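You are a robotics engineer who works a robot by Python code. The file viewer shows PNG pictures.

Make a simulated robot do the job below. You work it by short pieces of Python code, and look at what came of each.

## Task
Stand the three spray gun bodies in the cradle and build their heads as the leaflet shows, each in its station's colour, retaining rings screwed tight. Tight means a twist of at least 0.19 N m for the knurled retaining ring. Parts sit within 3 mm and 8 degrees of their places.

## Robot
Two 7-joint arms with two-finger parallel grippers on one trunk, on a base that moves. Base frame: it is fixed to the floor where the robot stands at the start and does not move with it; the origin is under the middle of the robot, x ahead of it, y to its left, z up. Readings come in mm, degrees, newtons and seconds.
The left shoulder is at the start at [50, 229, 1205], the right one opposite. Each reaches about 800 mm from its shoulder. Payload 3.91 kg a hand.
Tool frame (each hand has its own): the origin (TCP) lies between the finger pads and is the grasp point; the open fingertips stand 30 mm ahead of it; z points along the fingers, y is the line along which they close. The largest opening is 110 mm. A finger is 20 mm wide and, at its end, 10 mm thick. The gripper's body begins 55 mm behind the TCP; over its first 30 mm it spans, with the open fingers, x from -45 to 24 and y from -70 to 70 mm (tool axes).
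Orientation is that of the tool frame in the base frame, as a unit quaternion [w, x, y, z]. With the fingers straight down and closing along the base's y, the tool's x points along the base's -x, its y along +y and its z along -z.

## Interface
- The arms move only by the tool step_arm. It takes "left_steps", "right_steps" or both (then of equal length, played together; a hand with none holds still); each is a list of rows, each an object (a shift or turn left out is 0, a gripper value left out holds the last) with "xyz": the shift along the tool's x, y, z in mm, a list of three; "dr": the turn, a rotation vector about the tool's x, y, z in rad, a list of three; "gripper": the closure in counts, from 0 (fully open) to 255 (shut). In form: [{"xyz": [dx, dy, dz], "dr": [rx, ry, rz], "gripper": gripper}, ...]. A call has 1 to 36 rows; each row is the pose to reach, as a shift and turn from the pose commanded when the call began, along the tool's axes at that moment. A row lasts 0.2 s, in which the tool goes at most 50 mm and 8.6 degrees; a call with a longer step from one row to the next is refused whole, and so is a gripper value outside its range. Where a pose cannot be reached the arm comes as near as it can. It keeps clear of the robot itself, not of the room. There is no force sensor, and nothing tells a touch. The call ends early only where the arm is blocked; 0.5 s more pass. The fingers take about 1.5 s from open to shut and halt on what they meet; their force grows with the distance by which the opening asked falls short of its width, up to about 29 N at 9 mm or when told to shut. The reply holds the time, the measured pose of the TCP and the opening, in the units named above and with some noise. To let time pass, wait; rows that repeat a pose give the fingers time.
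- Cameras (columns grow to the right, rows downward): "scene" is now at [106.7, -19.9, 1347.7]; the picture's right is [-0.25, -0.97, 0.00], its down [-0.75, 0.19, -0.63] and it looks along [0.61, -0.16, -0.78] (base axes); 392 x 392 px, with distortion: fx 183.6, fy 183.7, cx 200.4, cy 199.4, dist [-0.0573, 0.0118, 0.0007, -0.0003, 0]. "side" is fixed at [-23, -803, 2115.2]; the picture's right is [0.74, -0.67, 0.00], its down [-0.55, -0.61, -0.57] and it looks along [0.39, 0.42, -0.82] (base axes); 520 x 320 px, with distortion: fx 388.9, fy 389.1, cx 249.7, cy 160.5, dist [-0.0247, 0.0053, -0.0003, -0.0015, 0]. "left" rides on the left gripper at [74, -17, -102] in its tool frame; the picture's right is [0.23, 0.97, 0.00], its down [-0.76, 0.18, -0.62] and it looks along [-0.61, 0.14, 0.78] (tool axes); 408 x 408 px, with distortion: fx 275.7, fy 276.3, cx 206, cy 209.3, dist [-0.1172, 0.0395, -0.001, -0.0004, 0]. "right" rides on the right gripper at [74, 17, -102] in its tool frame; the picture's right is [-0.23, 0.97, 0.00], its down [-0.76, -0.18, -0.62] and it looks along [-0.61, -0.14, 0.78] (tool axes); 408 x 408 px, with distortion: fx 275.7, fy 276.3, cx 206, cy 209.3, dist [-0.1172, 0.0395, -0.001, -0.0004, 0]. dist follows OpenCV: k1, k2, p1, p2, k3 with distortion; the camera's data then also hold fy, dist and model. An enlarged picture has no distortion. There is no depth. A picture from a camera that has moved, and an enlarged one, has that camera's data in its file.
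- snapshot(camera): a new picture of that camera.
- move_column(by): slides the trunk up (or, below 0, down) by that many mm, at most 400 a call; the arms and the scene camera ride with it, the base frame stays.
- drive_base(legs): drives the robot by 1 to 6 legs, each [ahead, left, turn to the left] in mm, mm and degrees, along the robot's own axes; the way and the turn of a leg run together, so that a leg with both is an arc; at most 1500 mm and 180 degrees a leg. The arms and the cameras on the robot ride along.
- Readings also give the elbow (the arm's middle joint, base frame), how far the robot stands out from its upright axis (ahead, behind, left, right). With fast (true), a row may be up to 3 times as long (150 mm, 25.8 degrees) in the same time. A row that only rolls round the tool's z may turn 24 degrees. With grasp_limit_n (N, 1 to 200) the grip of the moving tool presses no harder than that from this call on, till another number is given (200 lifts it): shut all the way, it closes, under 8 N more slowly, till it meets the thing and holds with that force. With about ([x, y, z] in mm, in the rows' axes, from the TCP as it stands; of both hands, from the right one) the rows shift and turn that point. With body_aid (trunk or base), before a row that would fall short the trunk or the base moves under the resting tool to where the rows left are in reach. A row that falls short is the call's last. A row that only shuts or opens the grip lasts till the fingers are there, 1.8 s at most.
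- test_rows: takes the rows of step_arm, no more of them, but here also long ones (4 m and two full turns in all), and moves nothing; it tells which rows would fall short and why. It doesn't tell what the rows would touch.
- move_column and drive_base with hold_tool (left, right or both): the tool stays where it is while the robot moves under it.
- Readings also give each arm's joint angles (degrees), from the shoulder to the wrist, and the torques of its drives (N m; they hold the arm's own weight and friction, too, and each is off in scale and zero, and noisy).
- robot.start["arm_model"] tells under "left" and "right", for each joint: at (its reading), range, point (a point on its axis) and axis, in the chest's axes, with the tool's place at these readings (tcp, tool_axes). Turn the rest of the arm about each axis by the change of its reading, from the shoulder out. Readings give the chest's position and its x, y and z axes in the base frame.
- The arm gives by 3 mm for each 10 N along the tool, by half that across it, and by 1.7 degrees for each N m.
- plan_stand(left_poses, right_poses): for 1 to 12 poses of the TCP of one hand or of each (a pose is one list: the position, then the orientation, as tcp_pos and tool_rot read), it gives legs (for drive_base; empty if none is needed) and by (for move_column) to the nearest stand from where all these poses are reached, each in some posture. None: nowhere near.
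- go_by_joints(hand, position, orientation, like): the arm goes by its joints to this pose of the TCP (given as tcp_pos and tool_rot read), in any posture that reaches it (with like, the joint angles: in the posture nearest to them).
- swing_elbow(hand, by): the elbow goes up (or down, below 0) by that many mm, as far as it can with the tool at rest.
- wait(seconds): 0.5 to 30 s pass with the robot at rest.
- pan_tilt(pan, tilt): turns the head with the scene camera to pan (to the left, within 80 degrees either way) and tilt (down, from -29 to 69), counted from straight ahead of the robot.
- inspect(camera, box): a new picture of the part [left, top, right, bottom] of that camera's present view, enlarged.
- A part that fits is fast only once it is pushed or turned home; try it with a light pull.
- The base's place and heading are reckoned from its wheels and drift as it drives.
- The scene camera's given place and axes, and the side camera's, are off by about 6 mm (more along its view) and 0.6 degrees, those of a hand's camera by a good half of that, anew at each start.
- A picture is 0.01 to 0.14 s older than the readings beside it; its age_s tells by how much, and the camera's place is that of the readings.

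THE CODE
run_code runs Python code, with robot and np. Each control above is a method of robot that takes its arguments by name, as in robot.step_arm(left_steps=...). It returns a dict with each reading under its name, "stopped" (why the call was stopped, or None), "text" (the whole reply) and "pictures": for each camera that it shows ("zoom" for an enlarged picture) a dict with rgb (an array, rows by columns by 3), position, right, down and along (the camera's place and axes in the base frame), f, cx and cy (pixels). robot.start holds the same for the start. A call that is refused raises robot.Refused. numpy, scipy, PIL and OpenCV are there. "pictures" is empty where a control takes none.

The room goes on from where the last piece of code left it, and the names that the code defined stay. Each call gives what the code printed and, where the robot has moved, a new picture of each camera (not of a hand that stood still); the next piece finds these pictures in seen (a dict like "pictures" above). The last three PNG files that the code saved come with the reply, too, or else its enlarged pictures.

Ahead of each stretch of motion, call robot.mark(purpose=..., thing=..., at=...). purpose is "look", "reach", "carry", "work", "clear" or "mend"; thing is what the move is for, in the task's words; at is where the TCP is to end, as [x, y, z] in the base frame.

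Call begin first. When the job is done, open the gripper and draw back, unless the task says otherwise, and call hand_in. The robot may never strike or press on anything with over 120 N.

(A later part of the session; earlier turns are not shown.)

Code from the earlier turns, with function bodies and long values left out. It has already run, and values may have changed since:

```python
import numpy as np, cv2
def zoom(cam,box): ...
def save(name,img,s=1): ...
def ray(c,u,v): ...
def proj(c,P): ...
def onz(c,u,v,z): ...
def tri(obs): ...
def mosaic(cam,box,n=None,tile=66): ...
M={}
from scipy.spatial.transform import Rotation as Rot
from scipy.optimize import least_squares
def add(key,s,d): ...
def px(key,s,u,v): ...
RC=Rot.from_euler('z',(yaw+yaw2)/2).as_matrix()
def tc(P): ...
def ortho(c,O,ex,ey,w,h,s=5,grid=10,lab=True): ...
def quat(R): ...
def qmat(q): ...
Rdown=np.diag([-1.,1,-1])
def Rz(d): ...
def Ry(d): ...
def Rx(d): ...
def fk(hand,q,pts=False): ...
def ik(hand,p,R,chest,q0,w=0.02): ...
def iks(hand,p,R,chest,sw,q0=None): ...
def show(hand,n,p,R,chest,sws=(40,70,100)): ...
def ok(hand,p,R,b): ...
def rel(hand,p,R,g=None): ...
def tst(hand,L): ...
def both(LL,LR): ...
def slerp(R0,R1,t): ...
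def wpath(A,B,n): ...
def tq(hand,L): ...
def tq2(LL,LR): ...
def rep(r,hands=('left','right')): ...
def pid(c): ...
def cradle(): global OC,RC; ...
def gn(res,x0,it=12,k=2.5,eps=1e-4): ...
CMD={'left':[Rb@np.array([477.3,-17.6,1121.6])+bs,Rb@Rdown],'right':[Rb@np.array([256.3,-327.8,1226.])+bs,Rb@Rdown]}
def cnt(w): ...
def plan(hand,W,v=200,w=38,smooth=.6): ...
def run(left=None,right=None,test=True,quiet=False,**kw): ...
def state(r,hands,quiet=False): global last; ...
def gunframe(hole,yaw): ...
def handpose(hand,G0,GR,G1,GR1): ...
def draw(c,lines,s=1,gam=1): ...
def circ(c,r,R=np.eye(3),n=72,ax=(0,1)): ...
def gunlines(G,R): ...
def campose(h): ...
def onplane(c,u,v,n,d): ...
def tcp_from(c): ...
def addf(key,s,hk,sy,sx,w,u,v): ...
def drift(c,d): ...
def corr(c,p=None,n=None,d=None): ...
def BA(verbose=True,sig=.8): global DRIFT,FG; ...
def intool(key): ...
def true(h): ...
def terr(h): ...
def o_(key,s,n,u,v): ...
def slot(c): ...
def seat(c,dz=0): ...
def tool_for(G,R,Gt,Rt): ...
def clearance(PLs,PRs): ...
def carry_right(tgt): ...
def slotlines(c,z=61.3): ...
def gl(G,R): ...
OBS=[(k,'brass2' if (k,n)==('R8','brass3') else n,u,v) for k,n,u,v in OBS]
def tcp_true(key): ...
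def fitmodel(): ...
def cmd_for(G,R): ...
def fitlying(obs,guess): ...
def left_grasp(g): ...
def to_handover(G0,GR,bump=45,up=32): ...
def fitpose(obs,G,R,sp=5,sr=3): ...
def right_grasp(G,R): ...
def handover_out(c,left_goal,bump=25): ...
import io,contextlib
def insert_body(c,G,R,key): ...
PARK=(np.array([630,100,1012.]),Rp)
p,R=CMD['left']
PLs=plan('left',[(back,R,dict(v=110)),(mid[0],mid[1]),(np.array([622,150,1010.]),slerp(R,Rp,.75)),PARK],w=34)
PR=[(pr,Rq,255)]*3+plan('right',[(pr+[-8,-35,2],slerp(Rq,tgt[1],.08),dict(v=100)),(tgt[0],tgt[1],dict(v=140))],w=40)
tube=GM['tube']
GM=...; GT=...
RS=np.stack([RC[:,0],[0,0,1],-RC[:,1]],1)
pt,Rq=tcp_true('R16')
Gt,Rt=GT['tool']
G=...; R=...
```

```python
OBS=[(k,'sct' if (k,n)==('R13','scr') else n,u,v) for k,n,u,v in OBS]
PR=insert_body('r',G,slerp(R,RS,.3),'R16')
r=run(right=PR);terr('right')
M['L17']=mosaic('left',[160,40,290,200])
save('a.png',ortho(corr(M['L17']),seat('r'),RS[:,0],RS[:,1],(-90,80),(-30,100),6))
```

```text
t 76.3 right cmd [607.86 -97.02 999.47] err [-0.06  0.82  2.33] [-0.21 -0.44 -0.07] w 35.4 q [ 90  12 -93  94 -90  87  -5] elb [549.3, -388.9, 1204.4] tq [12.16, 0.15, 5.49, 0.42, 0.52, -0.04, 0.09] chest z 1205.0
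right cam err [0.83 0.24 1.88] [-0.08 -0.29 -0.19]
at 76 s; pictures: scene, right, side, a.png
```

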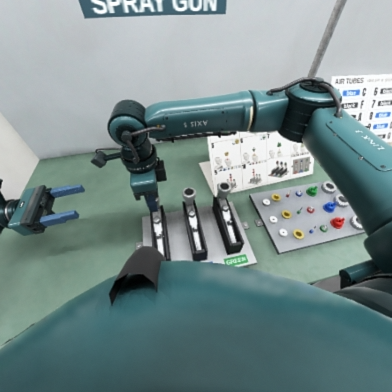

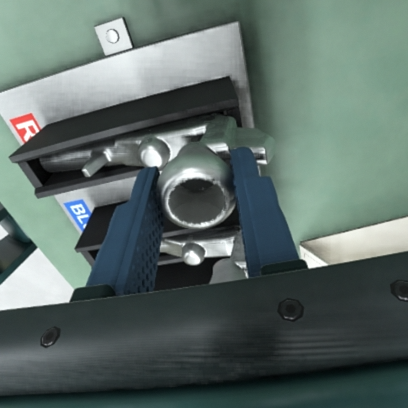

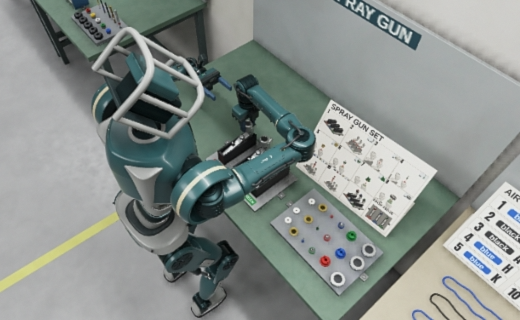

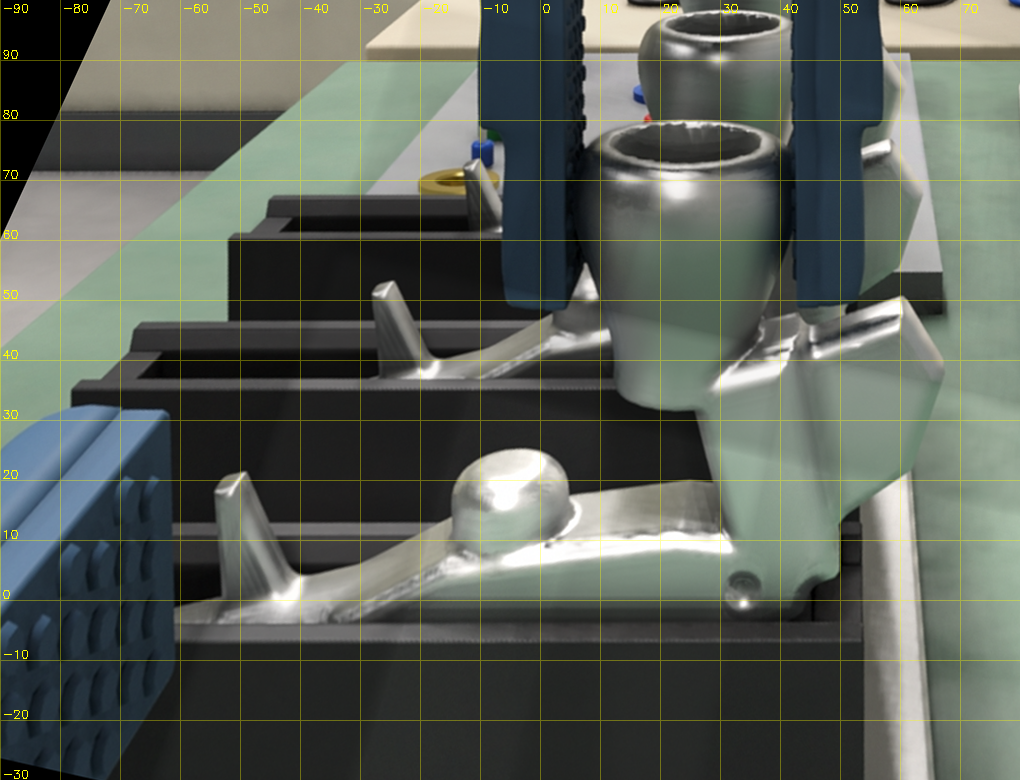

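```python
from scipy.ndimage import map_coordinates,gaussian_filter
def edges(c,P,Nn,span=1.0,pol=0,ch=None,sm=1.0):
    """for points P on a curve with outward directions Nn (3D), the picture's strongest edge within +-span mm"""
    if '_f' not in c: c['_f']=gaussian_filter(c['rgb'].astype(np.float32),(sm,sm,0))
    uv=proj(c,P);t=np.gradient(uv,axis=0);n=np.stack([t[:,1],-t[:,0]],1);n/=np.linalg.norm(n,axis=1)[:,None]
    n*=np.sign(np.sum(n*(proj(c,P+Nn*.1)-uv),1))[:,None]
    k=c['f']/np.linalg.norm(P.mean(0)-c['position'])*span;s=np.arange(-k,k+.01,.25)
    X=uv[:,None]+n[:,None]*s[None,:,None]
    V=np.stack([map_coordinates(c['_f'][...,i],[X[...,1],X[...,0]],order=1) for i in range(3)],-1)
    D=np.gradient(V,axis=1)*4
    g=np.linalg.norm(D,axis=2) if pol==0 else pol*(D@(np.array(ch,float) if ch is not None else np.ones(3)/3))
    i=g.argmax(1);ok=(i>0)&(i<len(s)-1)&(g.max(1)>1.5)
    return X[np.arange(len(i)),i][ok],ok
def circ_res(c,uv,C,r,R=np.eye(3)):
    """distance (mm, about) of picture points from the circle"""
    d=np.stack([(uv[:,0]-c['cx'])/c['f'],(uv[:,1]-c['cy'])/c['f'],np.ones(len(uv))],1)@np.stack([c['right'],c['down'],c['along']])
    n=R[:,2];t=((C-c['position'])@n)/(d@n);Q=c['position']+d*t[:,None]-C
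    rr=np.linalg.norm(Q,axis=1);u=Q/rr[:,None];dn=d/np.linalg.norm(d,axis=1)[:,None]
    tn=np.cross(n,u);m=np.cross(tn,dn);m/=np.linalg.norm(m,axis=1)[:,None]
    return (rr-r)*np.abs(np.sum(m*u,1))
def fitcirc(views,C,r,free='xyzr',spans=(1.2,.6,.35),pol=0,ch=None,arcs=None,R=np.eye(3),show=False):
    x=np.r_[C,r].astype(float);fi=['xyzr'.index(a) for a in free]
    for sp_ in spans:
        E=[]
        for j,c in enumerate(views):
            a=arcs[j] if arcs and arcs[j] is not None else (0,360)
            t=np.radians(np.linspace(a[0],a[1],120));Nn=np.outer(np.cos(t),R[:,0])+np.outer(np.sin(t),R[:,1])
            E.append(edges(c,x[:3]+x[3]*Nn,Nn,max(sp_,2.5*np.linalg.norm(x[:3]-c['position'])/c['f']),pol,ch)[0])
        def res(y):
            z=x.copy();z[fi]=y
            return np.concatenate([circ_res(c,e,z[:3],z[3],R)/(.6*np.linalg.norm(z[:3]-c['position'])/c['f']+.02) for c,e in zip(views,E)])
        s=least_squares(res,x[fi],loss='cauchy',f_scale=1.);x[fi]=s.x
    q=np.median(np.abs(s.fun))
    return x,q,len(s.fun)
PT=BA(False);cradle()
V=[corr(M[k]) for k in ['R1tr','R0tr','S0tr','C0tr']]
for n,r0 in [('seal1',11),('seal2',11),('seal3',11),('brass1',15),('brass2',15),('brass3',15)]:
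    print(n,PT[n],fitcirc(V,PT[n],r0))
print('tray z',PT['Tnl'][2])
for n in ['ndG','ndB','ndR','nozG','nozB','nozR','capG','capB','capR','ring1','ring2','ring3']: print(n,PT[n])
# bore: mouth and floor, in the views from above
G,R=fitpose([o_('R15',.9,'mouth',819,299),o_('R15',.9,'spike',336,348),o_('R15',.9,'dimple2',878,51),o_('C15',2.2,'spike',516,417),o_('C15',2.2,'hole',772,580),o_('C15',2.2,'dimple',931,596),o_('C15',2.2,'mouth',797,256)],*GT['left'],sp=15,sr=10)
c=corr(M['R15']);Rc=np.stack([R[:,0],-R[:,2],R[:,1]],1);mo=G+R@GM['mouth']
save('a.png',draw(c,[circ(mo-R[:,1]*d,11.7,Rc) for d in (0,20,30,40)],1.5,.6)[50:800,900:1750])
```

```text
[-2.17 -2.22] [472.38 -91.51 863.87]
seal1 [ 484.32 -444.05  875.68] (array([ 484.41, -443.92,  876.26,   11.49]), np.float64(0.3300785674935874), 480)
seal2 [ 533.58 -437.62  875.67] (array([ 533.55, -437.69,  876.22,   11.48]), np.float64(0.34689721666654527), 480)
seal3 [ 600.88 -449.07  875.68] (array([ 601.16, -449.23,  876.02,   11.51]), np.float64(0.363974235114185), 480)
brass1 [ 468.39 -486.82  874.19] (array([ 468.72, -486.89,  874.51,   15.39]), np.float64(0.3393994811882438), 480)
brass2 [ 540.44 -489.63  874.13] (array([ 540.73, -489.74,  874.42,   15.36]), np.float64(0.34292264797262606), 480)
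brass3 [ 612.1  -492.35  874.15] (array([ 612.77, -492.58,  874.33,   15.39]), np.float64(0.36599054654063456), 480)
tray z 866.0347208276786
ndG [ 539.26 -534.83  902.86]
ndB [ 466.97 -531.95  903.54]
ndR [ 610.71 -537.52  903.69]
nozG [ 464.85 -576.77  884.13]
nozB [ 608.74 -582.18  884.43]
nozR [ 536.73 -579.49  884.55]
capG [ 603.94 -632.39  884.99]
capB [ 528.12 -647.62  884.79]
capR [ 470.06 -630.93  884.55]
ring1 [ 451.43 -699.25  883.39]
ring2 [ 539.64 -707.75  883.35]
ring3 [ 604.5  -705.64  882.71]
shift [ 7.67 -2.13 -3.02  2.98  2.56  5.32] sd [0.23 0.21 0.32 0.23 0.3  0.23] res [ 0.3 -0.9  2.7 -1.3  0.4 -1.1 -1.9 -0.9 -1.4 -0.3 -2.  -0.5 -1.6  0.9]
at 76 s; pictures: a.png
```

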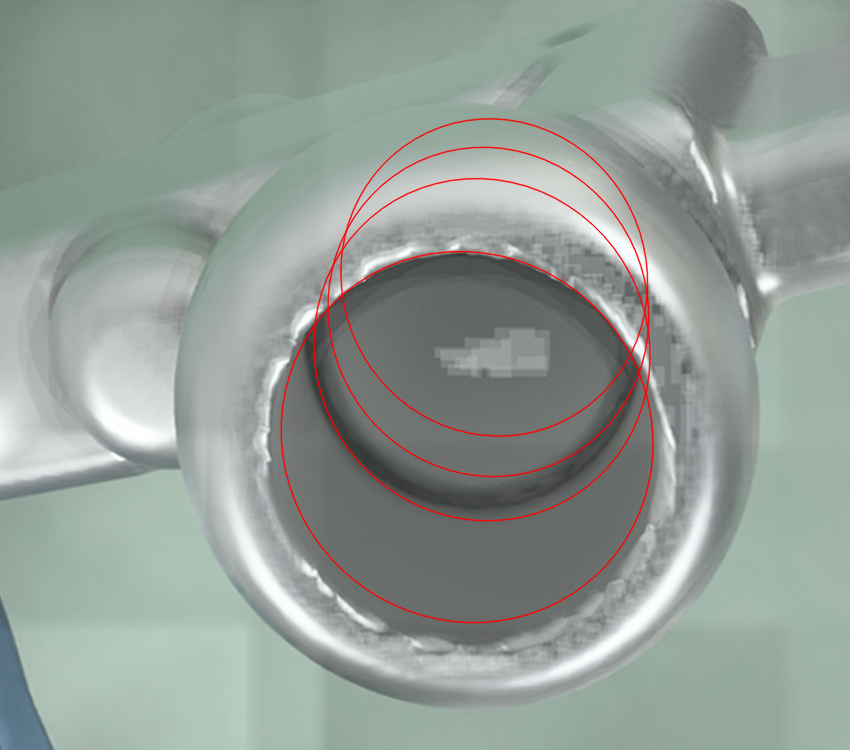

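```python
RT=Rz(-92.2)@Rdown
TIP=27.4
PART={n:PT[n].copy() for n in PT if n[:4] in('seal','ring') or n[:5]=='brass' or n[:2]=='nd' or n[:3] in('noz','cap')}
for n,r0 in [('seal1',11.5),('seal2',11.5),('seal3',11.5),('brass1',15.4),('brass2',15.4),('brass3',15.4)]: PART[n]=fitcirc(V,PT[n],r0)[0][:3]
p,R=CMD['right']
robot.mark(purpose='clear',thing='spray gun body',at=[float(x) for x in p+[0,0,55]])
run(right=[(p+[0,0,2],R,cnt(54))],quiet=True)
s=PART['seal3'];hov=s+[1,0,TIP+14]
robot.mark(purpose='reach',thing='white seal',at=[float(x) for x in s+[0,0,TIP-5]])
P=plan('right',[(p+[0,0,58],RT,dict(v=100)),((602,-330,1058),RT,dict(v=200,g=cnt(36))),(hov+[0,10,45],RT,dict(v=170)),(hov,RT,dict(v=100))])
r=run(right=P);terr('right')
```

```text
t 81.7 right cmd [ 602.16 -449.23  917.42] err [-0.96  0.23  0.48] [ 0.    0.   -0.23] w 35.3 q [ 83  68 -99 109 -98  76 -46] elb [371.8, -631.0, 1181.0] tq [8.3, 1.58, 5.59, 0.37, 0.01, -0.09, 0.07] chest z 1202.1
right cam err [-0.92 -0.77 -0.45] [-0.02  0.11 -0.12]
at 82 s; pictures: scene, right, side
```

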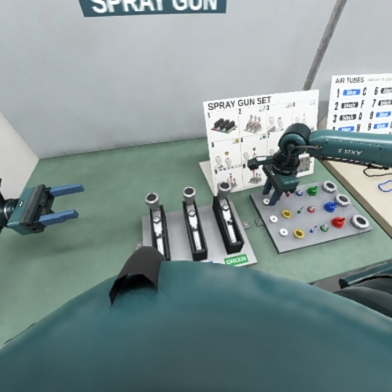

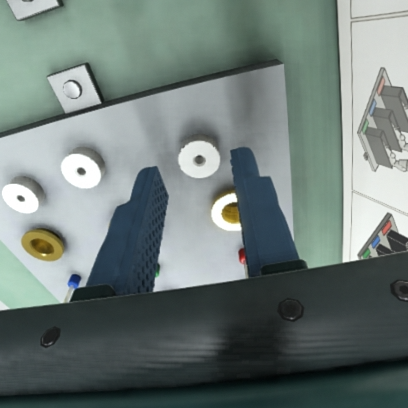

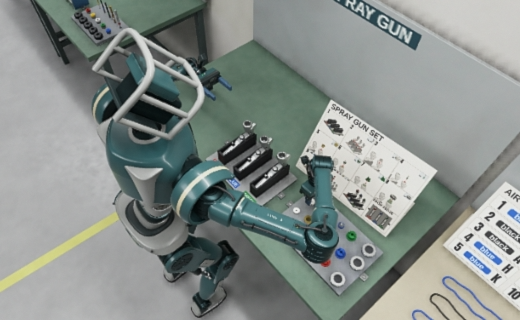

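```python
def around(cam,Ps,m=14):
    """enlarged picture of the part of the view that holds these points"""
    c=dict(robot.snapshot(camera=cam)['pictures'][cam],cam=cam);uv=proj(corr(c),Ps);H_,W_=c['rgb'].shape[:2]
    return mosaic(cam,[max(0,uv[:,0].min()-m),max(0,uv[:,1].min()-m),min(W_,uv[:,0].max()+m),min(H_,uv[:,1].max()+m)])
M['R18']=mosaic('right',[0,50,295,270])
c=corr(M['R18']);L=[]
for n,r0 in [('seal1',11.5),('seal2',11.5),('seal3',11.5),('brass2',15.38)]:
    x,q,k=fitcirc([c],PART[n],r0,'xyz',spans=(2,.8,.35));print(n,x,x[:3]-PART[n],round(q,2),k);L.append(circ(x[:3],x[3]))
MO={k:seat(k,1.5)+RS@GM['mouth'] for k in 'rbg'}
M['L18']=around('left',list(MO.values()),25);M['C18']=around('scene',list(MO.values()),12);M['S18']=around('side',list(MO.values()),10)
V3=[corr(M[k]) for k in ['L18','C18','S18']]
LL=[]
for k in 'rbg':
    x,q,n=fitcirc(V3,MO[k],12.2,'xyzr',spans=(2.5,1.2,.6),pol=1);print(k,MO[k],x,tc(x[:3])-tc(slot(k)),round(q,2),n);LL.append(circ(x[:3],x[3]))
save('a.png',draw(c,L,.8));save('b.png',draw(V3[0],LL,2));save('c.png',draw(V3[1],LL,2))
```

```text
seal1 [ 485.27 -443.96  876.02   11.5 ] [ 0.86 -0.04 -0.24] 0.16 120
seal2 [ 534.27 -437.83  875.83   11.5 ] [ 0.71 -0.13 -0.39] 0.14 120
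seal3 [ 601.9  -449.41  875.95   11.5 ] [ 0.74 -0.18 -0.07] 0.27 119
brass2 [ 538.61 -493.3   868.86   15.38] [-2.11 -3.56 -5.56] 1.06 38
r [608.48 -96.75 996.59] [606.62 -96.09 997.02  12.02] [ 52.31   0.57 133.15] 0.52 333
b [ 604.78 -191.73  996.59] [ 603.42 -191.07  997.09   12.02] [ 52.83   0.59 133.22] 0.42 329
g [ 601.01 -286.75  996.59] [ 599.21 -286.31  997.03   12.02] [ 52.39   0.36 133.16] 0.39 351
at 82 s; pictures: a.png, b.png, c.png
```

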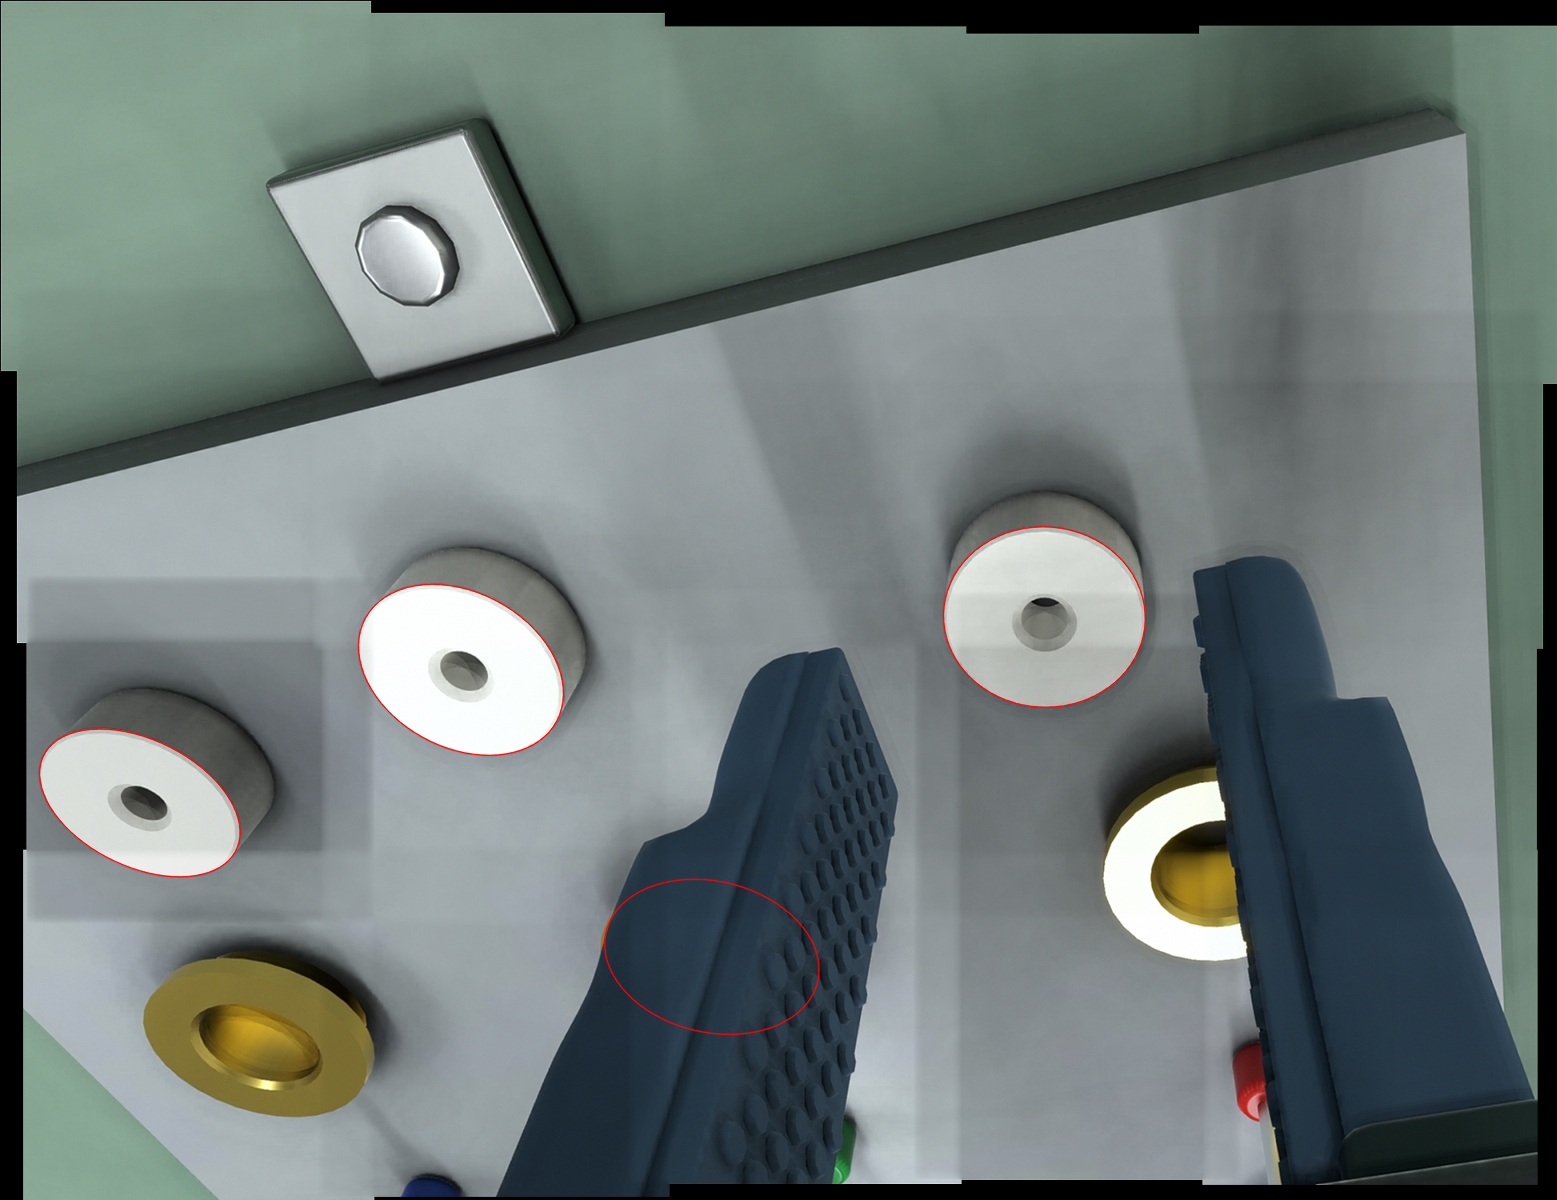

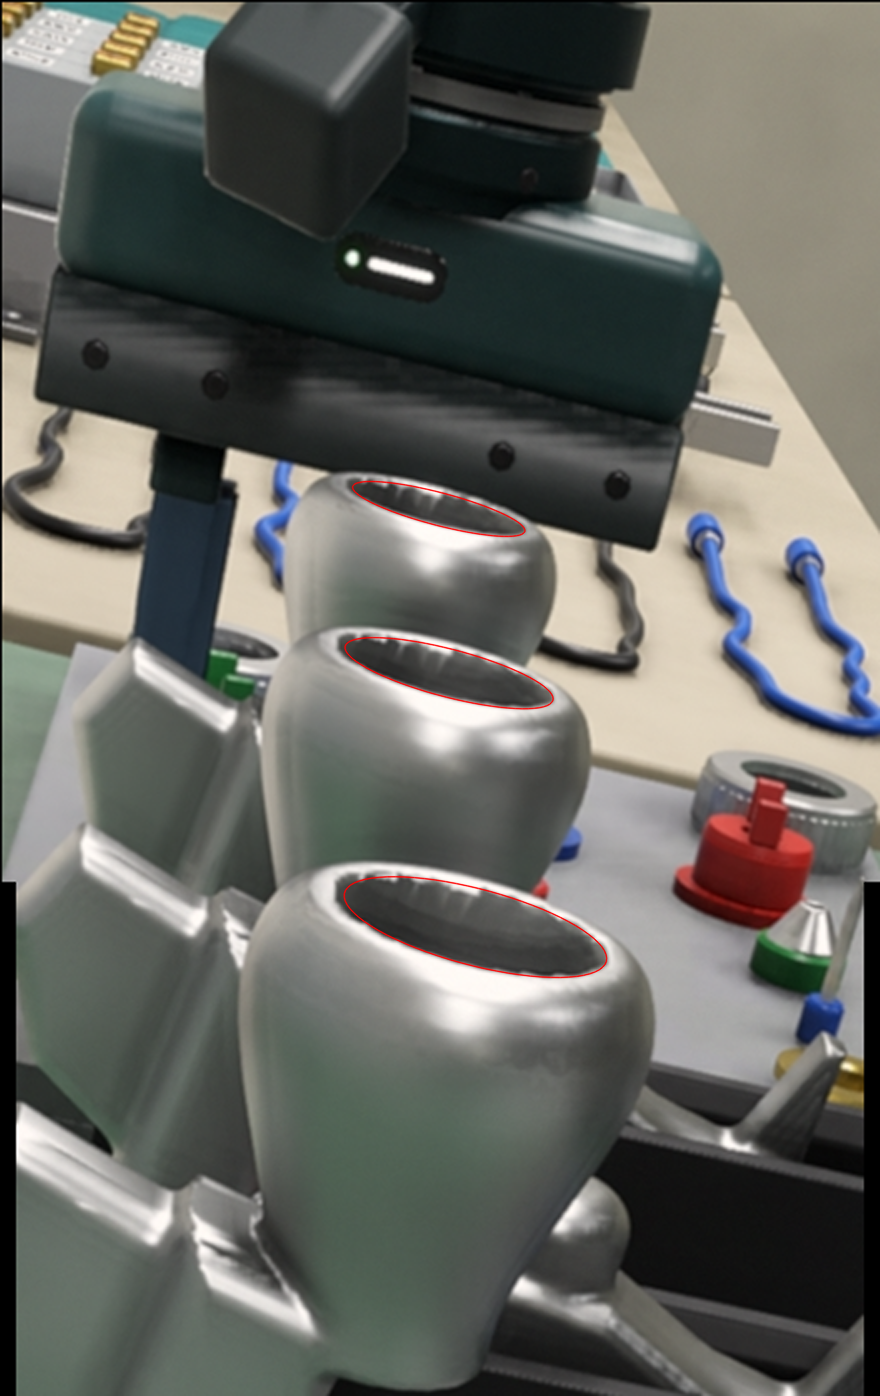

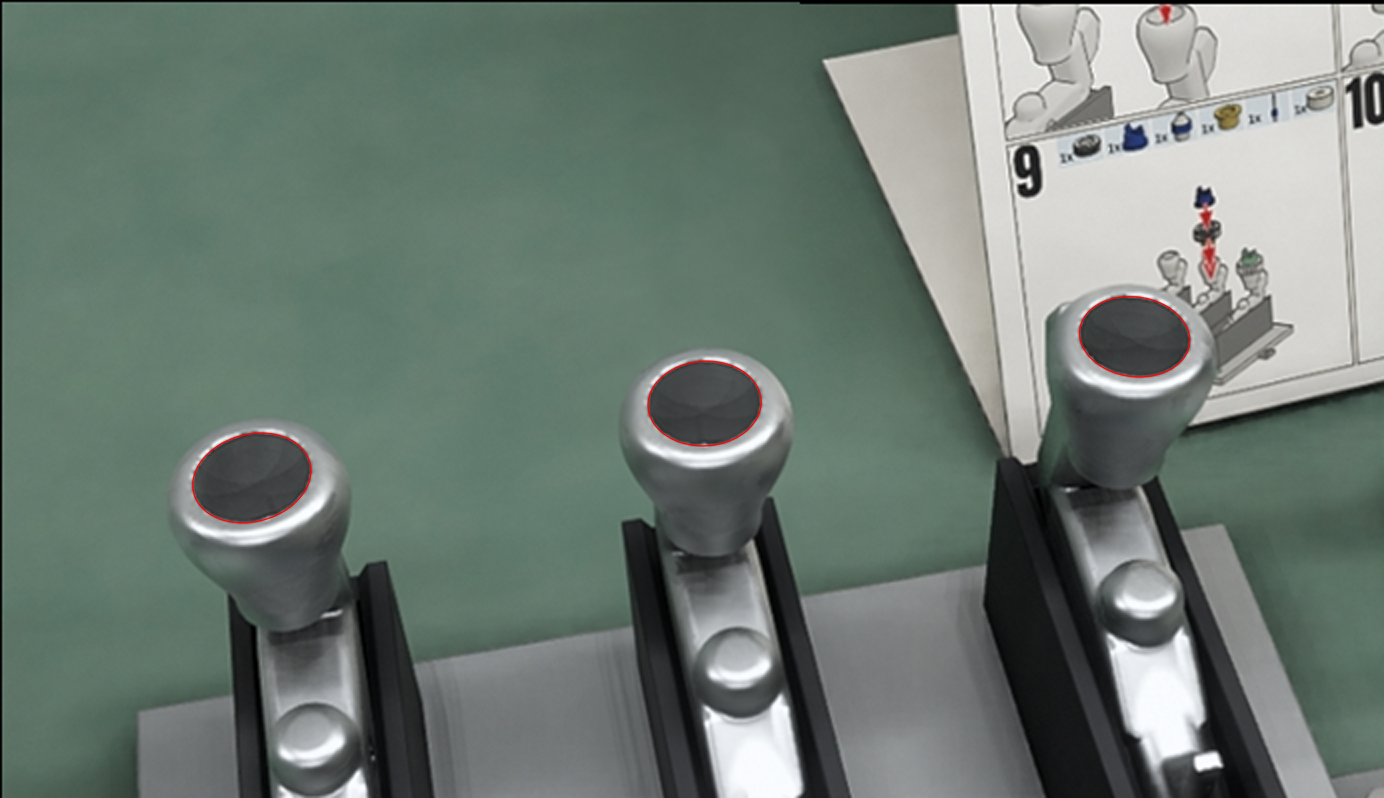

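```python
for k in 'rbg': MO[k]=fitcirc(V3,MO[k],12.2,'xyzr',spans=(2.5,1.2,.6),pol=1)[0][:3]
def in_tool(key,P):
    p,R=tcp_true(key);return R.T@(np.array(P)-p)
def grasp_move(pt,zt,g=255,v=40,Rnew=None):
    """pt: point in the tool frame now; it is to lie on the tool's axis at height zt; then shut"""
    p,R=CMD['right'];R1=R if Rnew is None else Rnew
    goal=p+R@pt-R1@np.array([0,0,zt]);up=max(0,(p[2]-goal[2])*.55)
    P=plan('right',[(goal+[0,0,up],R1,dict(v=v)),(goal,R1,dict(v=v))],smooth=.4)
    return P+[(goal,R1,g)]
x,q,k=fitcirc([c],PART['seal3'],11.5,'xyz',spans=(2,.8,.35));pt=in_tool('R18',x[:3]);print(pt)
r=run(right=grasp_move(pt,TIP-5));terr('right')
M['R19']=mosaic('right',[150,130,250,230]);t=intool('R19')
x,q,k=fitcirc([t],[0,0,TIP-5],11.5,'xyz',spans=(1.5,.7,.3));print('seal in hand',x,q,k)
save('a.png',draw(t,[circ(x[:3],x[3])],1.2))
```

```text
[ 0.63  0.72 41.02]
t 83.6 right cmd [ 602.9  -448.62  898.8 ] err [ 0.6   1.62 -0.4 ] [ 0.    0.   -0.23] w 21.7 q [ 80  67 -99 108 -99  74 -46] elb [377.2, -624.3, 1173.6] tq [8.95, 2.39, 5.49, 0.58, 0.07, -0.06, 0.04] chest z 1202.2
right cam err [-1.08  0.37 -0.19] [ 0.07  0.27 -0.06]
seal in hand [-0.65 -0.13 21.92 11.5 ] 0.3584811569818085 98
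at 84 s; pictures: scene, right, side, a.png
```

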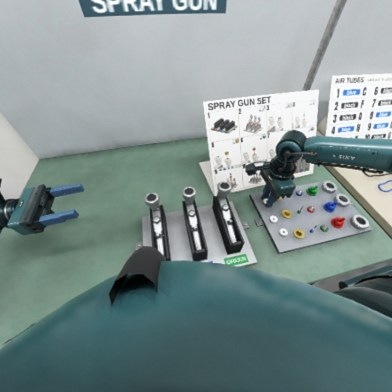

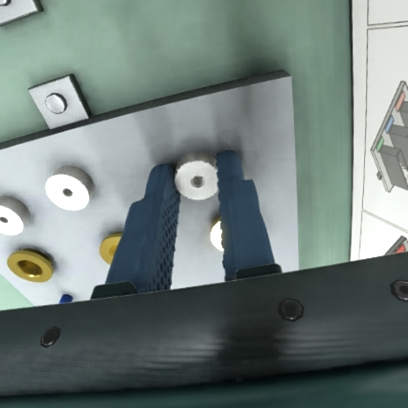

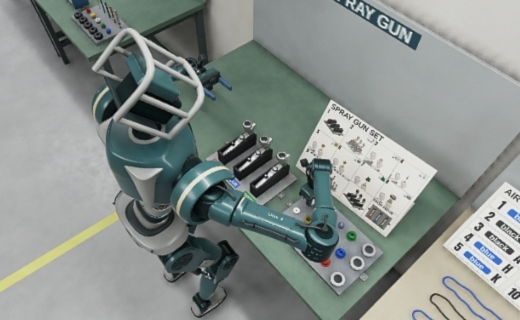

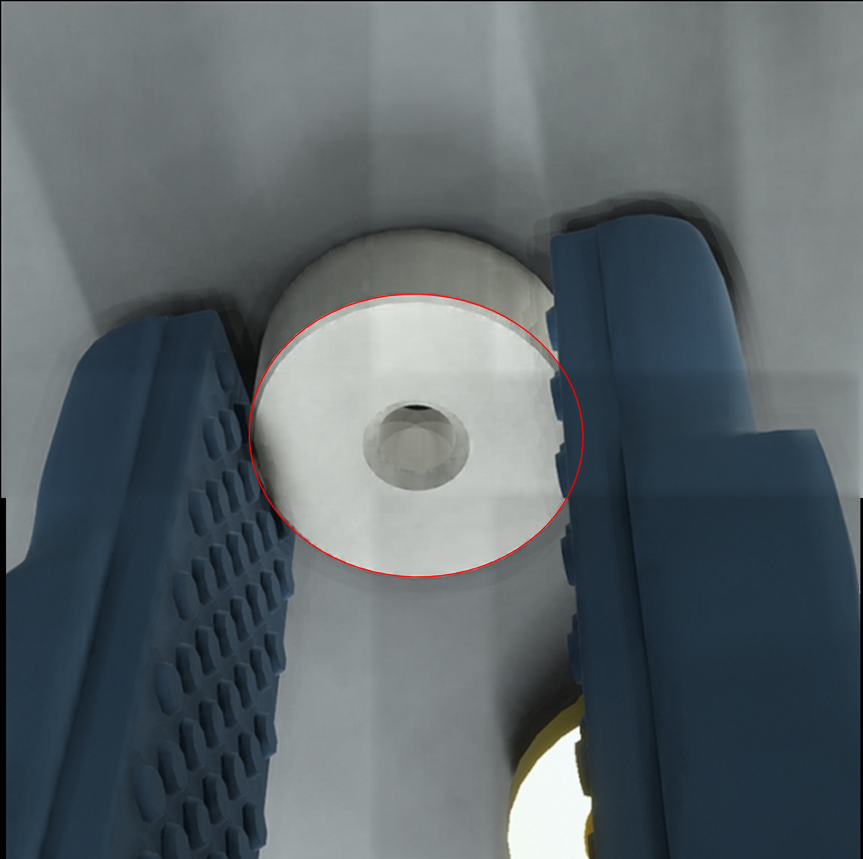

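```python
def carry_to(goal,R1=None,over=14,up=55,zsafe=None):
    p,R=CMD['right'];R1=R if R1 is None else R1
    goal=np.array(goal,float);zs=goal[2]+over if zsafe is None else zsafe
    d=goal[1]-p[1]
    a=p+[0,0,up];k=np.array([goal[0]*.75+p[0]*.25,min(-345,goal[1]-40),max(zs,goal[2]+over)])
    W=[(p+[0,0,22],R,dict(v=70)),(a+[0,4,0],slerp(R,R1,.1),dict(v=170)),(k,slerp(R,R1,.8 if goal[1]<-250 else .55),dict(v=200))]
    if goal[1]>-250: W.append((np.array([goal[0],goal[1]-45,k[2]]),slerp(R,R1,.95),dict(v=200)))
    W+=[(goal+[0,0,over],R1,dict(v=140)),(goal,R1,dict(v=45))]
    return plan('right',W,smooth=.5)
inh=x[:3].copy()
goal=MO['g']+[1,0,6+9.7]-RT@inh
robot.mark(purpose='carry',thing='white seal',at=[float(v) for v in goal-[0,0,10.5]])
r=run(right=carry_to(goal));terr('right')
def look(k,n,top=25):
    Ps=[MO[k]+d for d in ([20,20,top],[-20,-20,top],[20,-20,-12],[-20,20,-12],[20,20,-12],[-20,-20,-12],[20,-20,top],[-20,20,top])]
    for cam,p in (('right','R'),('left','L'),('scene','C')): M[p+str(n)]=around(cam,Ps,3)
    return [corr(M[p+str(n)]) for p in 'RLC']
def sheet(Vs,L,name='a.png',h=800,gam=.8):
    ims=[draw(c,L[i] if isinstance(L,tuple) else L,h/c['rgb'].shape[0],gam) for i,c in enumerate(Vs)]
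    hh=min(i.shape[0] for i in ims);save(name,np.hstack([i[:hh] for i in ims]))
Vs=look('g',20);pt,Rq=tcp_true('R20')
L=[circ(MO['g'],12.1),circ(pt+Rq@inh,11.5),circ(pt+Rq@(inh+[0,0,9.3]),11.5)]
sheet(Vs[:1],L,'a.png',900);sheet(Vs[1:],L,'b.png',800)
```

```text
t 86.5 right cmd [ 600.37 -285.67 1034.65] err [-0.47 -0.73 -0.25] [ 0.    0.   -0.23] w 21.7 q [ 93  46 -89 114 -87  92 -19] elb [470.6, -559.6, 1214.0] tq [10.66, 1.16, 5.56, -0.14, 0.01, -0.08, 0.01] chest z 1203.7
right cam err [-2.45 -1.42 -0.37] [ 0.05  0.12 -0.03]
at 87 s; pictures: scene, right, side, a.png, b.png
```

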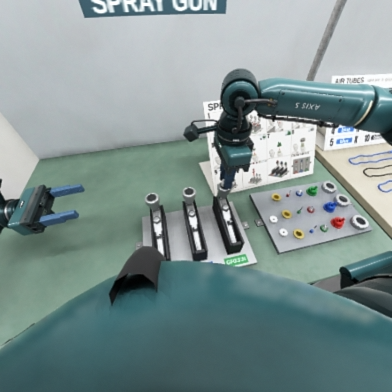

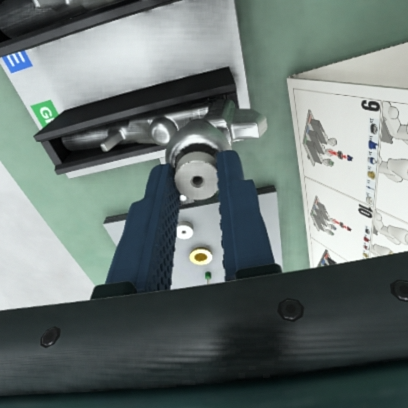

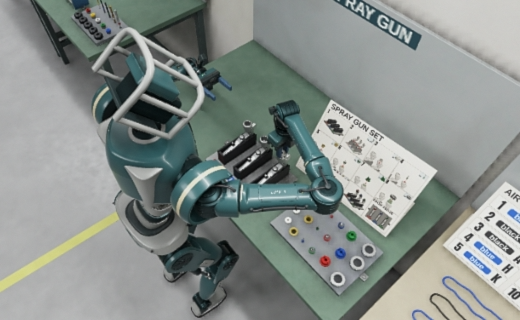

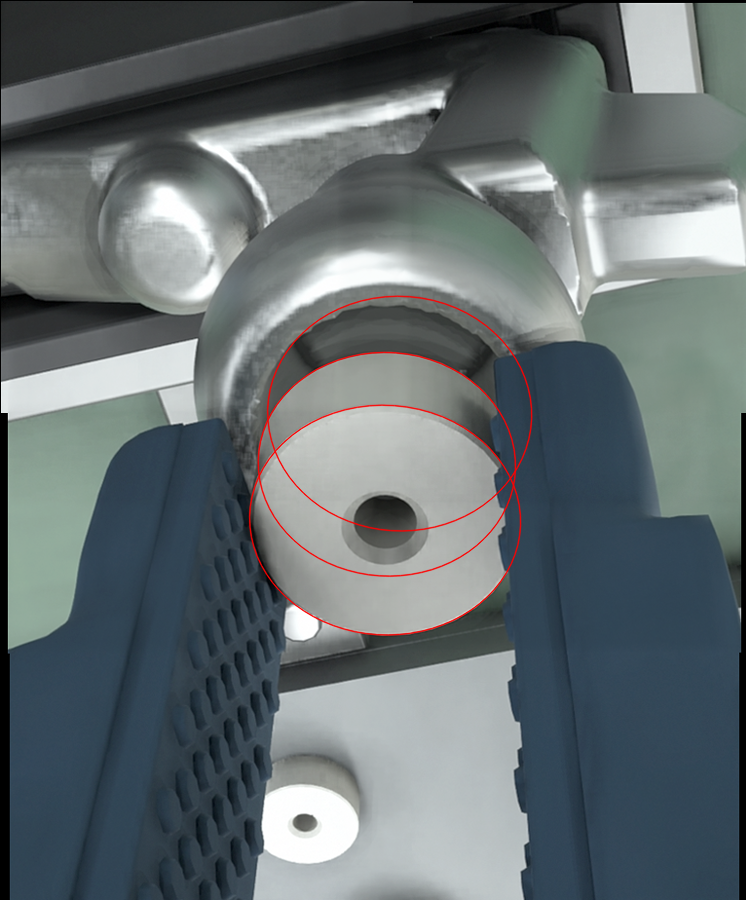

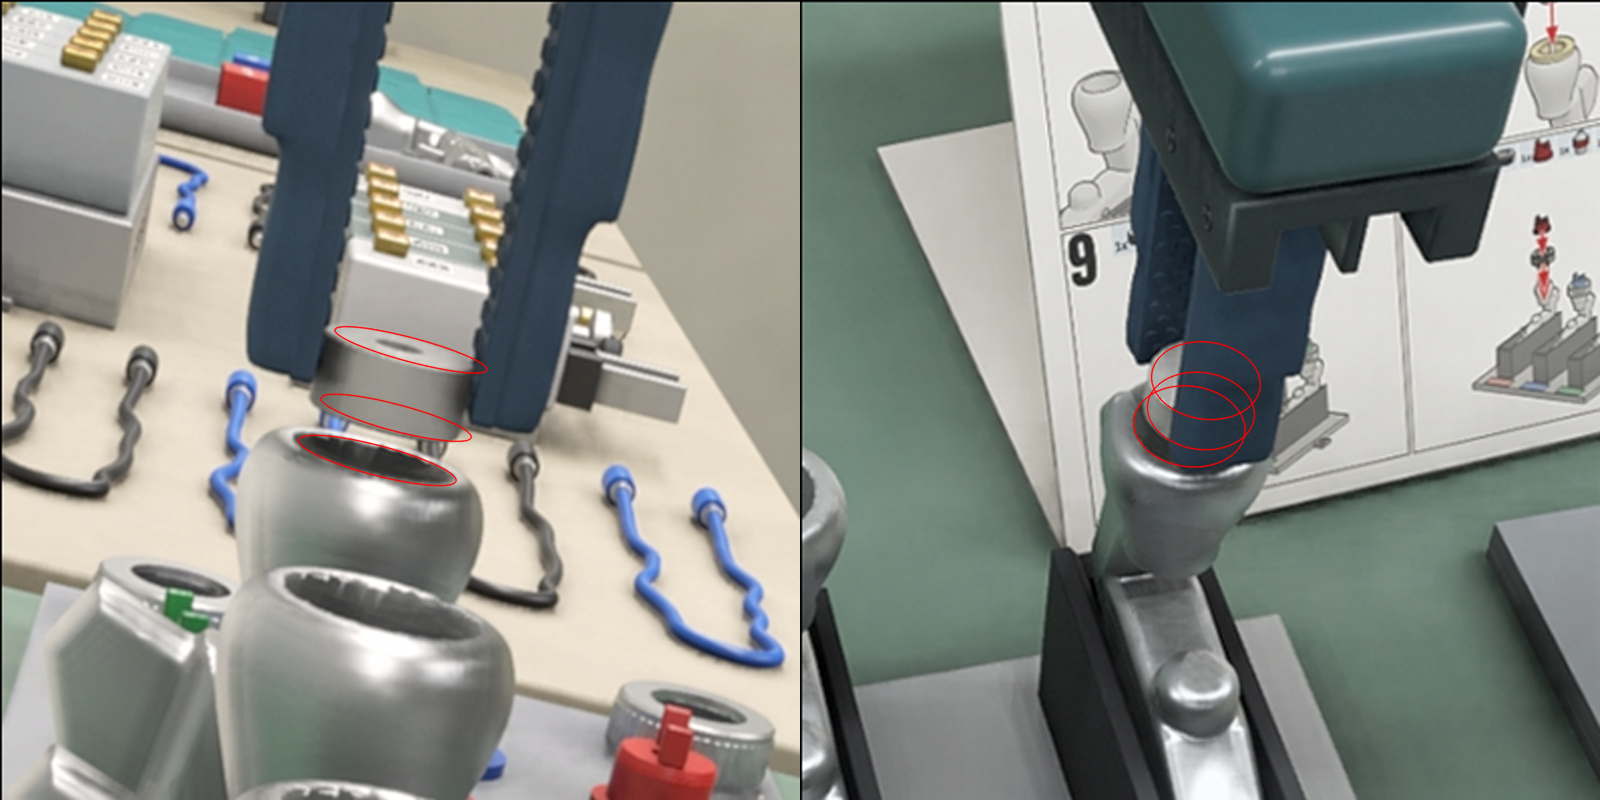

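```python
for k in ['R7','R8','R13','R16']:
    t=intool(k);x0=fitcirc([t],[0,0,6],12.3,'xyr',spans=(2,1,.6),pol=1)
    x1=fitcirc([t],x0[0][:3],x0[0][3],'xy',spans=(1,.6),pol=1,arcs=[(-60,60)])
    print(k,x0,'near arc',x1)
cR,cL,cC=Vs
# left view: heights and x
xs,q,n=fitcirc([cL],pt+Rq@inh,11.5,'xz',spans=(2.5,1,.6),arcs=[(-180,0)]);print('L seal top',xs,q,n)
xb,q,n=fitcirc([cL],xs[:3]-[0,0,9.3],11.5,'xz',spans=(1.5,.6),arcs=[(0,180)]);print('L seal foot',xb,q,n)
xm,q,n=fitcirc([cL],MO['g'],12.02,'xz',spans=(1.5,.6),pol=1);print('L mouth',xm,q,n)
sheet([cL],[circ(xs[:3],11.5),circ(xb[:3],11.5),circ(xm[:3],12.02)],'b.png',1300)
t=intool('R20');xi,q,n=fitcirc([t],inh,11.5,'xyz',spans=(1,.4));print('in hand',xi,q,n)
zm=xi[2]+(xs[2]-xm[2])
xr,q,n=fitcirc([t],np.r_[in_tool('R20',MO['g'])[:2],zm],12.3,'xy',spans=(2,1,.6),pol=1,arcs=[(-75,60)]);print('R mouth',xr,q,n,'reported',in_tool('R20',MO['g']))
sheet([t],[circ(xi[:3],11.5),circ(xr[:3],12.3)],'a.png',1200)
```

```text
R7 (array([-1.21, -0.1 ,  6.  , 12.46]), np.float64(2.424453856414141), 120) near arc (array([-1.23,  0.09,  6.  , 12.46]), np.float64(1.9101729302208956), 119)
R8 (array([-1.55, -0.3 ,  6.  , 12.82]), np.float64(2.7667721271693604), 111) near arc (array([-1.32,  0.24,  6.  , 12.82]), np.float64(2.057068109114753), 120)
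R13 (array([-0.02, -0.05,  6.  , 12.26]), np.float64(1.2877347705498299), 117) near arc (array([-0.03,  0.01,  6.  , 12.26]), np.float64(0.9134592051063206), 117)
R16 (array([-1.9 , -0.37,  6.  , 12.45]), np.float64(1.2993086832805136), 117) near arc (array([-1.92, -0.3 ,  6.  , 12.45]), np.float64(0.6356560209641404), 120)
L seal top [ 599.28 -287.71 1012.28   11.5 ] 0.31898608304895926 107
L seal foot [ 599.76 -287.71 1002.47   11.5 ] 0.5755505550875818 119
L mouth [ 599.91 -286.31  997.16   12.02] 0.5246642678801579 111
in hand [-0.57 -0.12 21.82 11.5 ] 0.40554643127040135 99
R mouth [ 0.03  0.34 36.94 12.3 ] 0.8725843252318077 116 reported [ 0.8   1.34 37.25]
at 87 s; pictures: b.png, a.png
```

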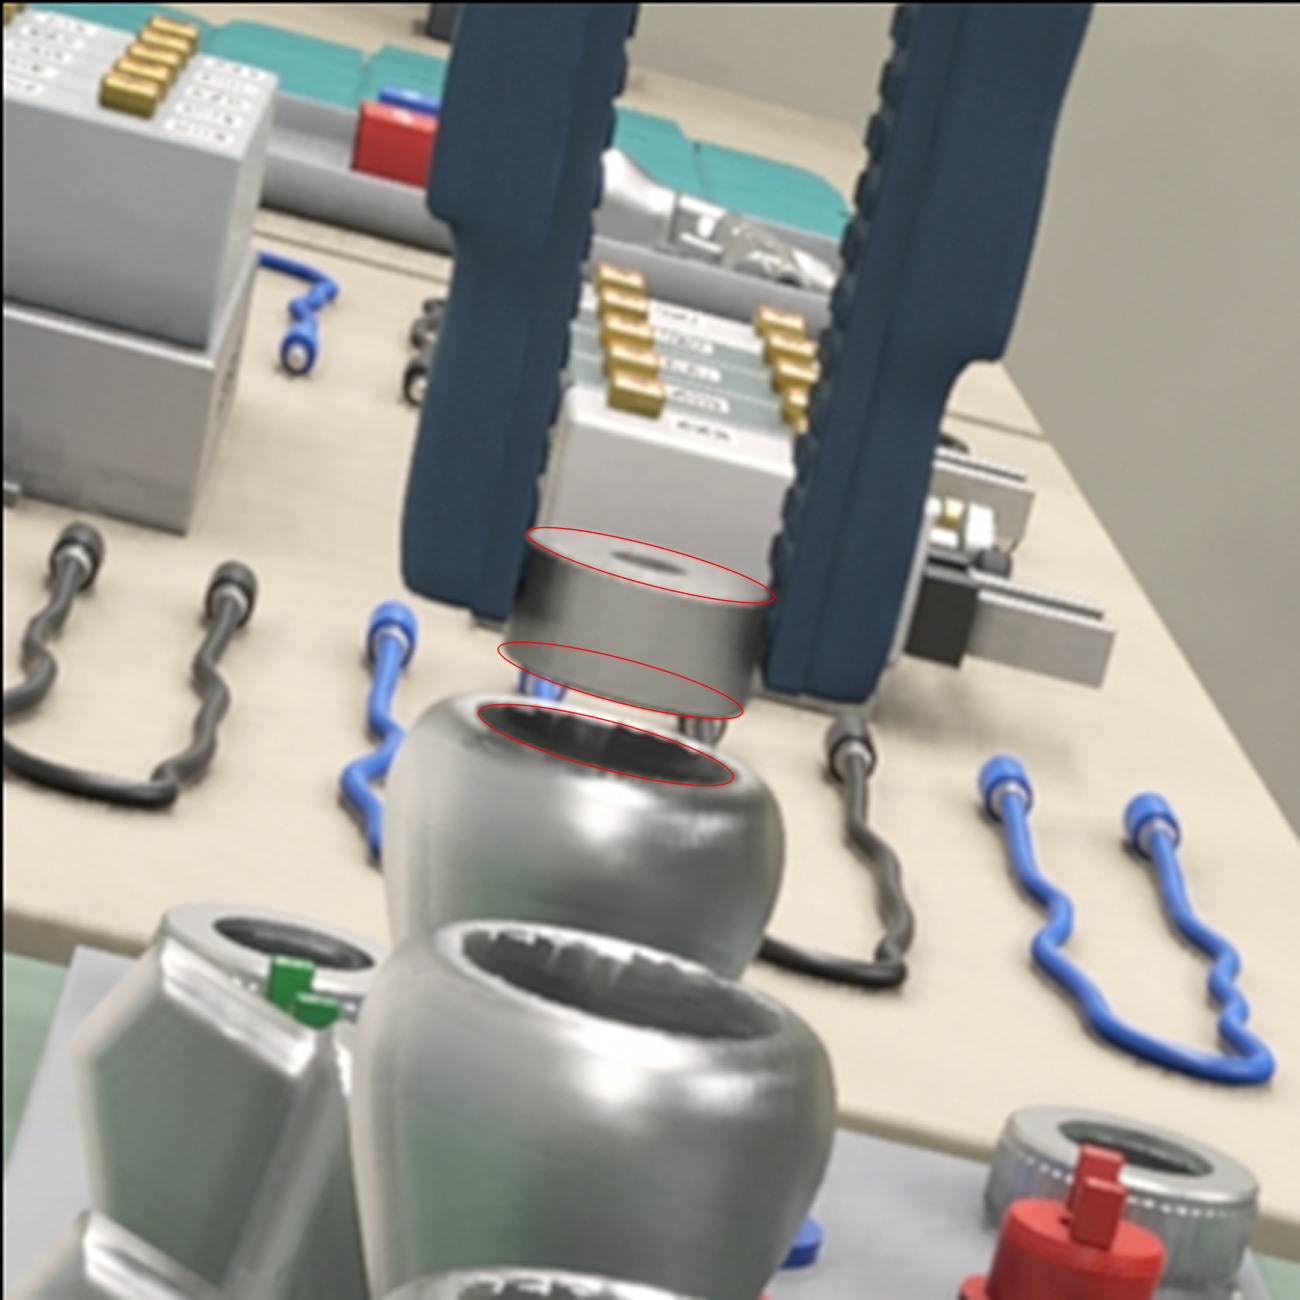

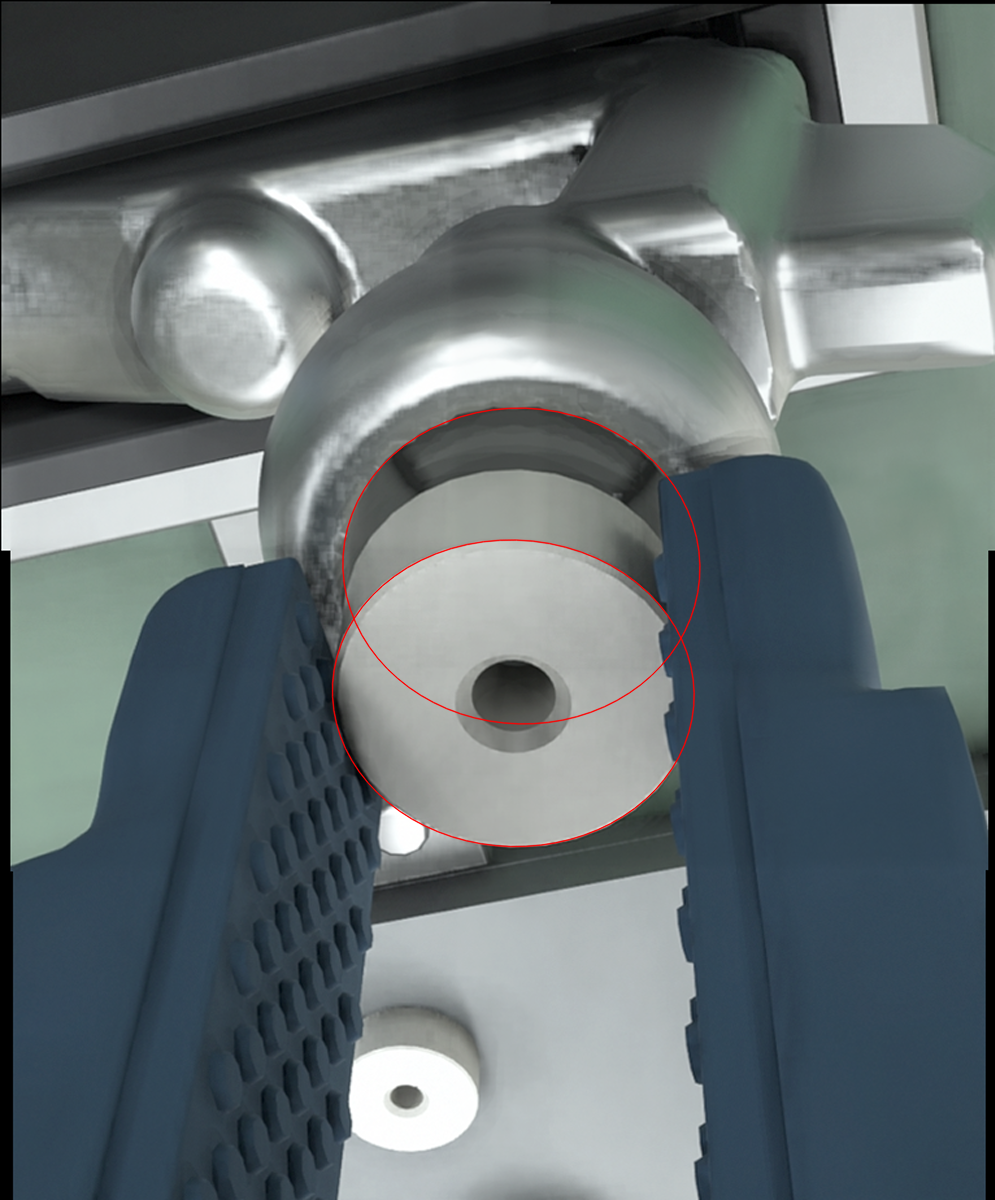

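```python
def shift(dt,dz,v=15,lat=.5):
    """move by dt (tool x,y) and go down dz; the sideways part is done in the first share lat"""
    p,R=CMD['right'];d=R@np.array([dt[0],dt[1],0.])
    return plan('right',[(p+d-[0,0,dz*lat],R,dict(v=v)),(p+d-[0,0,dz],R,dict(v=v))],smooth=.3)
def mouth_check(k,n,part_fit,zgap=None):
    Vs=look(k,n);t=intool('R%d'%n);pt,Rq=tcp_true('R%d'%n)
    return Vs,t,pt,Rq
r=run(right=shift([.6,.45],4));terr('right')
Vs=look('g',21);cR,cL,cC=Vs;pt,Rq=tcp_true('R21')
xs,q,n=fitcirc([cL],pt+Rq@inh,11.5,'xz',spans=(2.5,1,.6),arcs=[(-180,0)]);print('L seal top',xs,q,n)
xm,q,n=fitcirc([cL],xm[:3],12.02,'xz',spans=(.8,.6),pol=1,arcs=[(0,180)]);print('L mouth',xm,q,n)
t=intool('R21');xi,q,n=fitcirc([t],inh,11.5,'xyz',spans=(1,.4));print('in hand',xi,q,n)
zm=xi[2]+(xs[2]-xm[2])
xr,q,n=fitcirc([t],np.r_[xi[:2],zm],12.3,'xy',spans=(.8,.5),pol=1,arcs=[(-60,50)]);print('R mouth',xr,q,n,'reported',in_tool('R21',MO['g']))
sheet([t,cL],([circ(xi[:3],11.5),circ(xr[:3],12.3)],[circ(xs[:3],11.5),circ(xm[:3],12.02)]),'a.png',900)
```

```text
t 87.4 right cmd [ 600.84 -285.09 1030.65] err [-0.54 -0.31 -0.45] [ 0.    0.   -0.23] w 21.7 q [ 92  46 -90 114 -88  91 -19] elb [469.7, -554.8, 1211.4] tq [10.59, 0.51, 5.48, -0.43, -0.01, -0.1, 0.02] chest z 1203.7
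right cam err [-2.42 -0.93 -1.42] [ 0.08  0.08 -0.09]
L seal top [ 599.52 -286.63 1008.24   11.5 ] 0.4156041393703067 115
L mouth [ 600.04 -286.31  997.14   12.02] 0.30921522865625195 100
in hand [-0.56 -0.14 21.83 11.5 ] 0.3034881972630936 98
R mouth [-0.6   0.01 32.93 12.3 ] 0.9340548242947893 114 reported [-0.3   0.84 32.2 ]
at 87 s; pictures: scene, right, side, a.png
```

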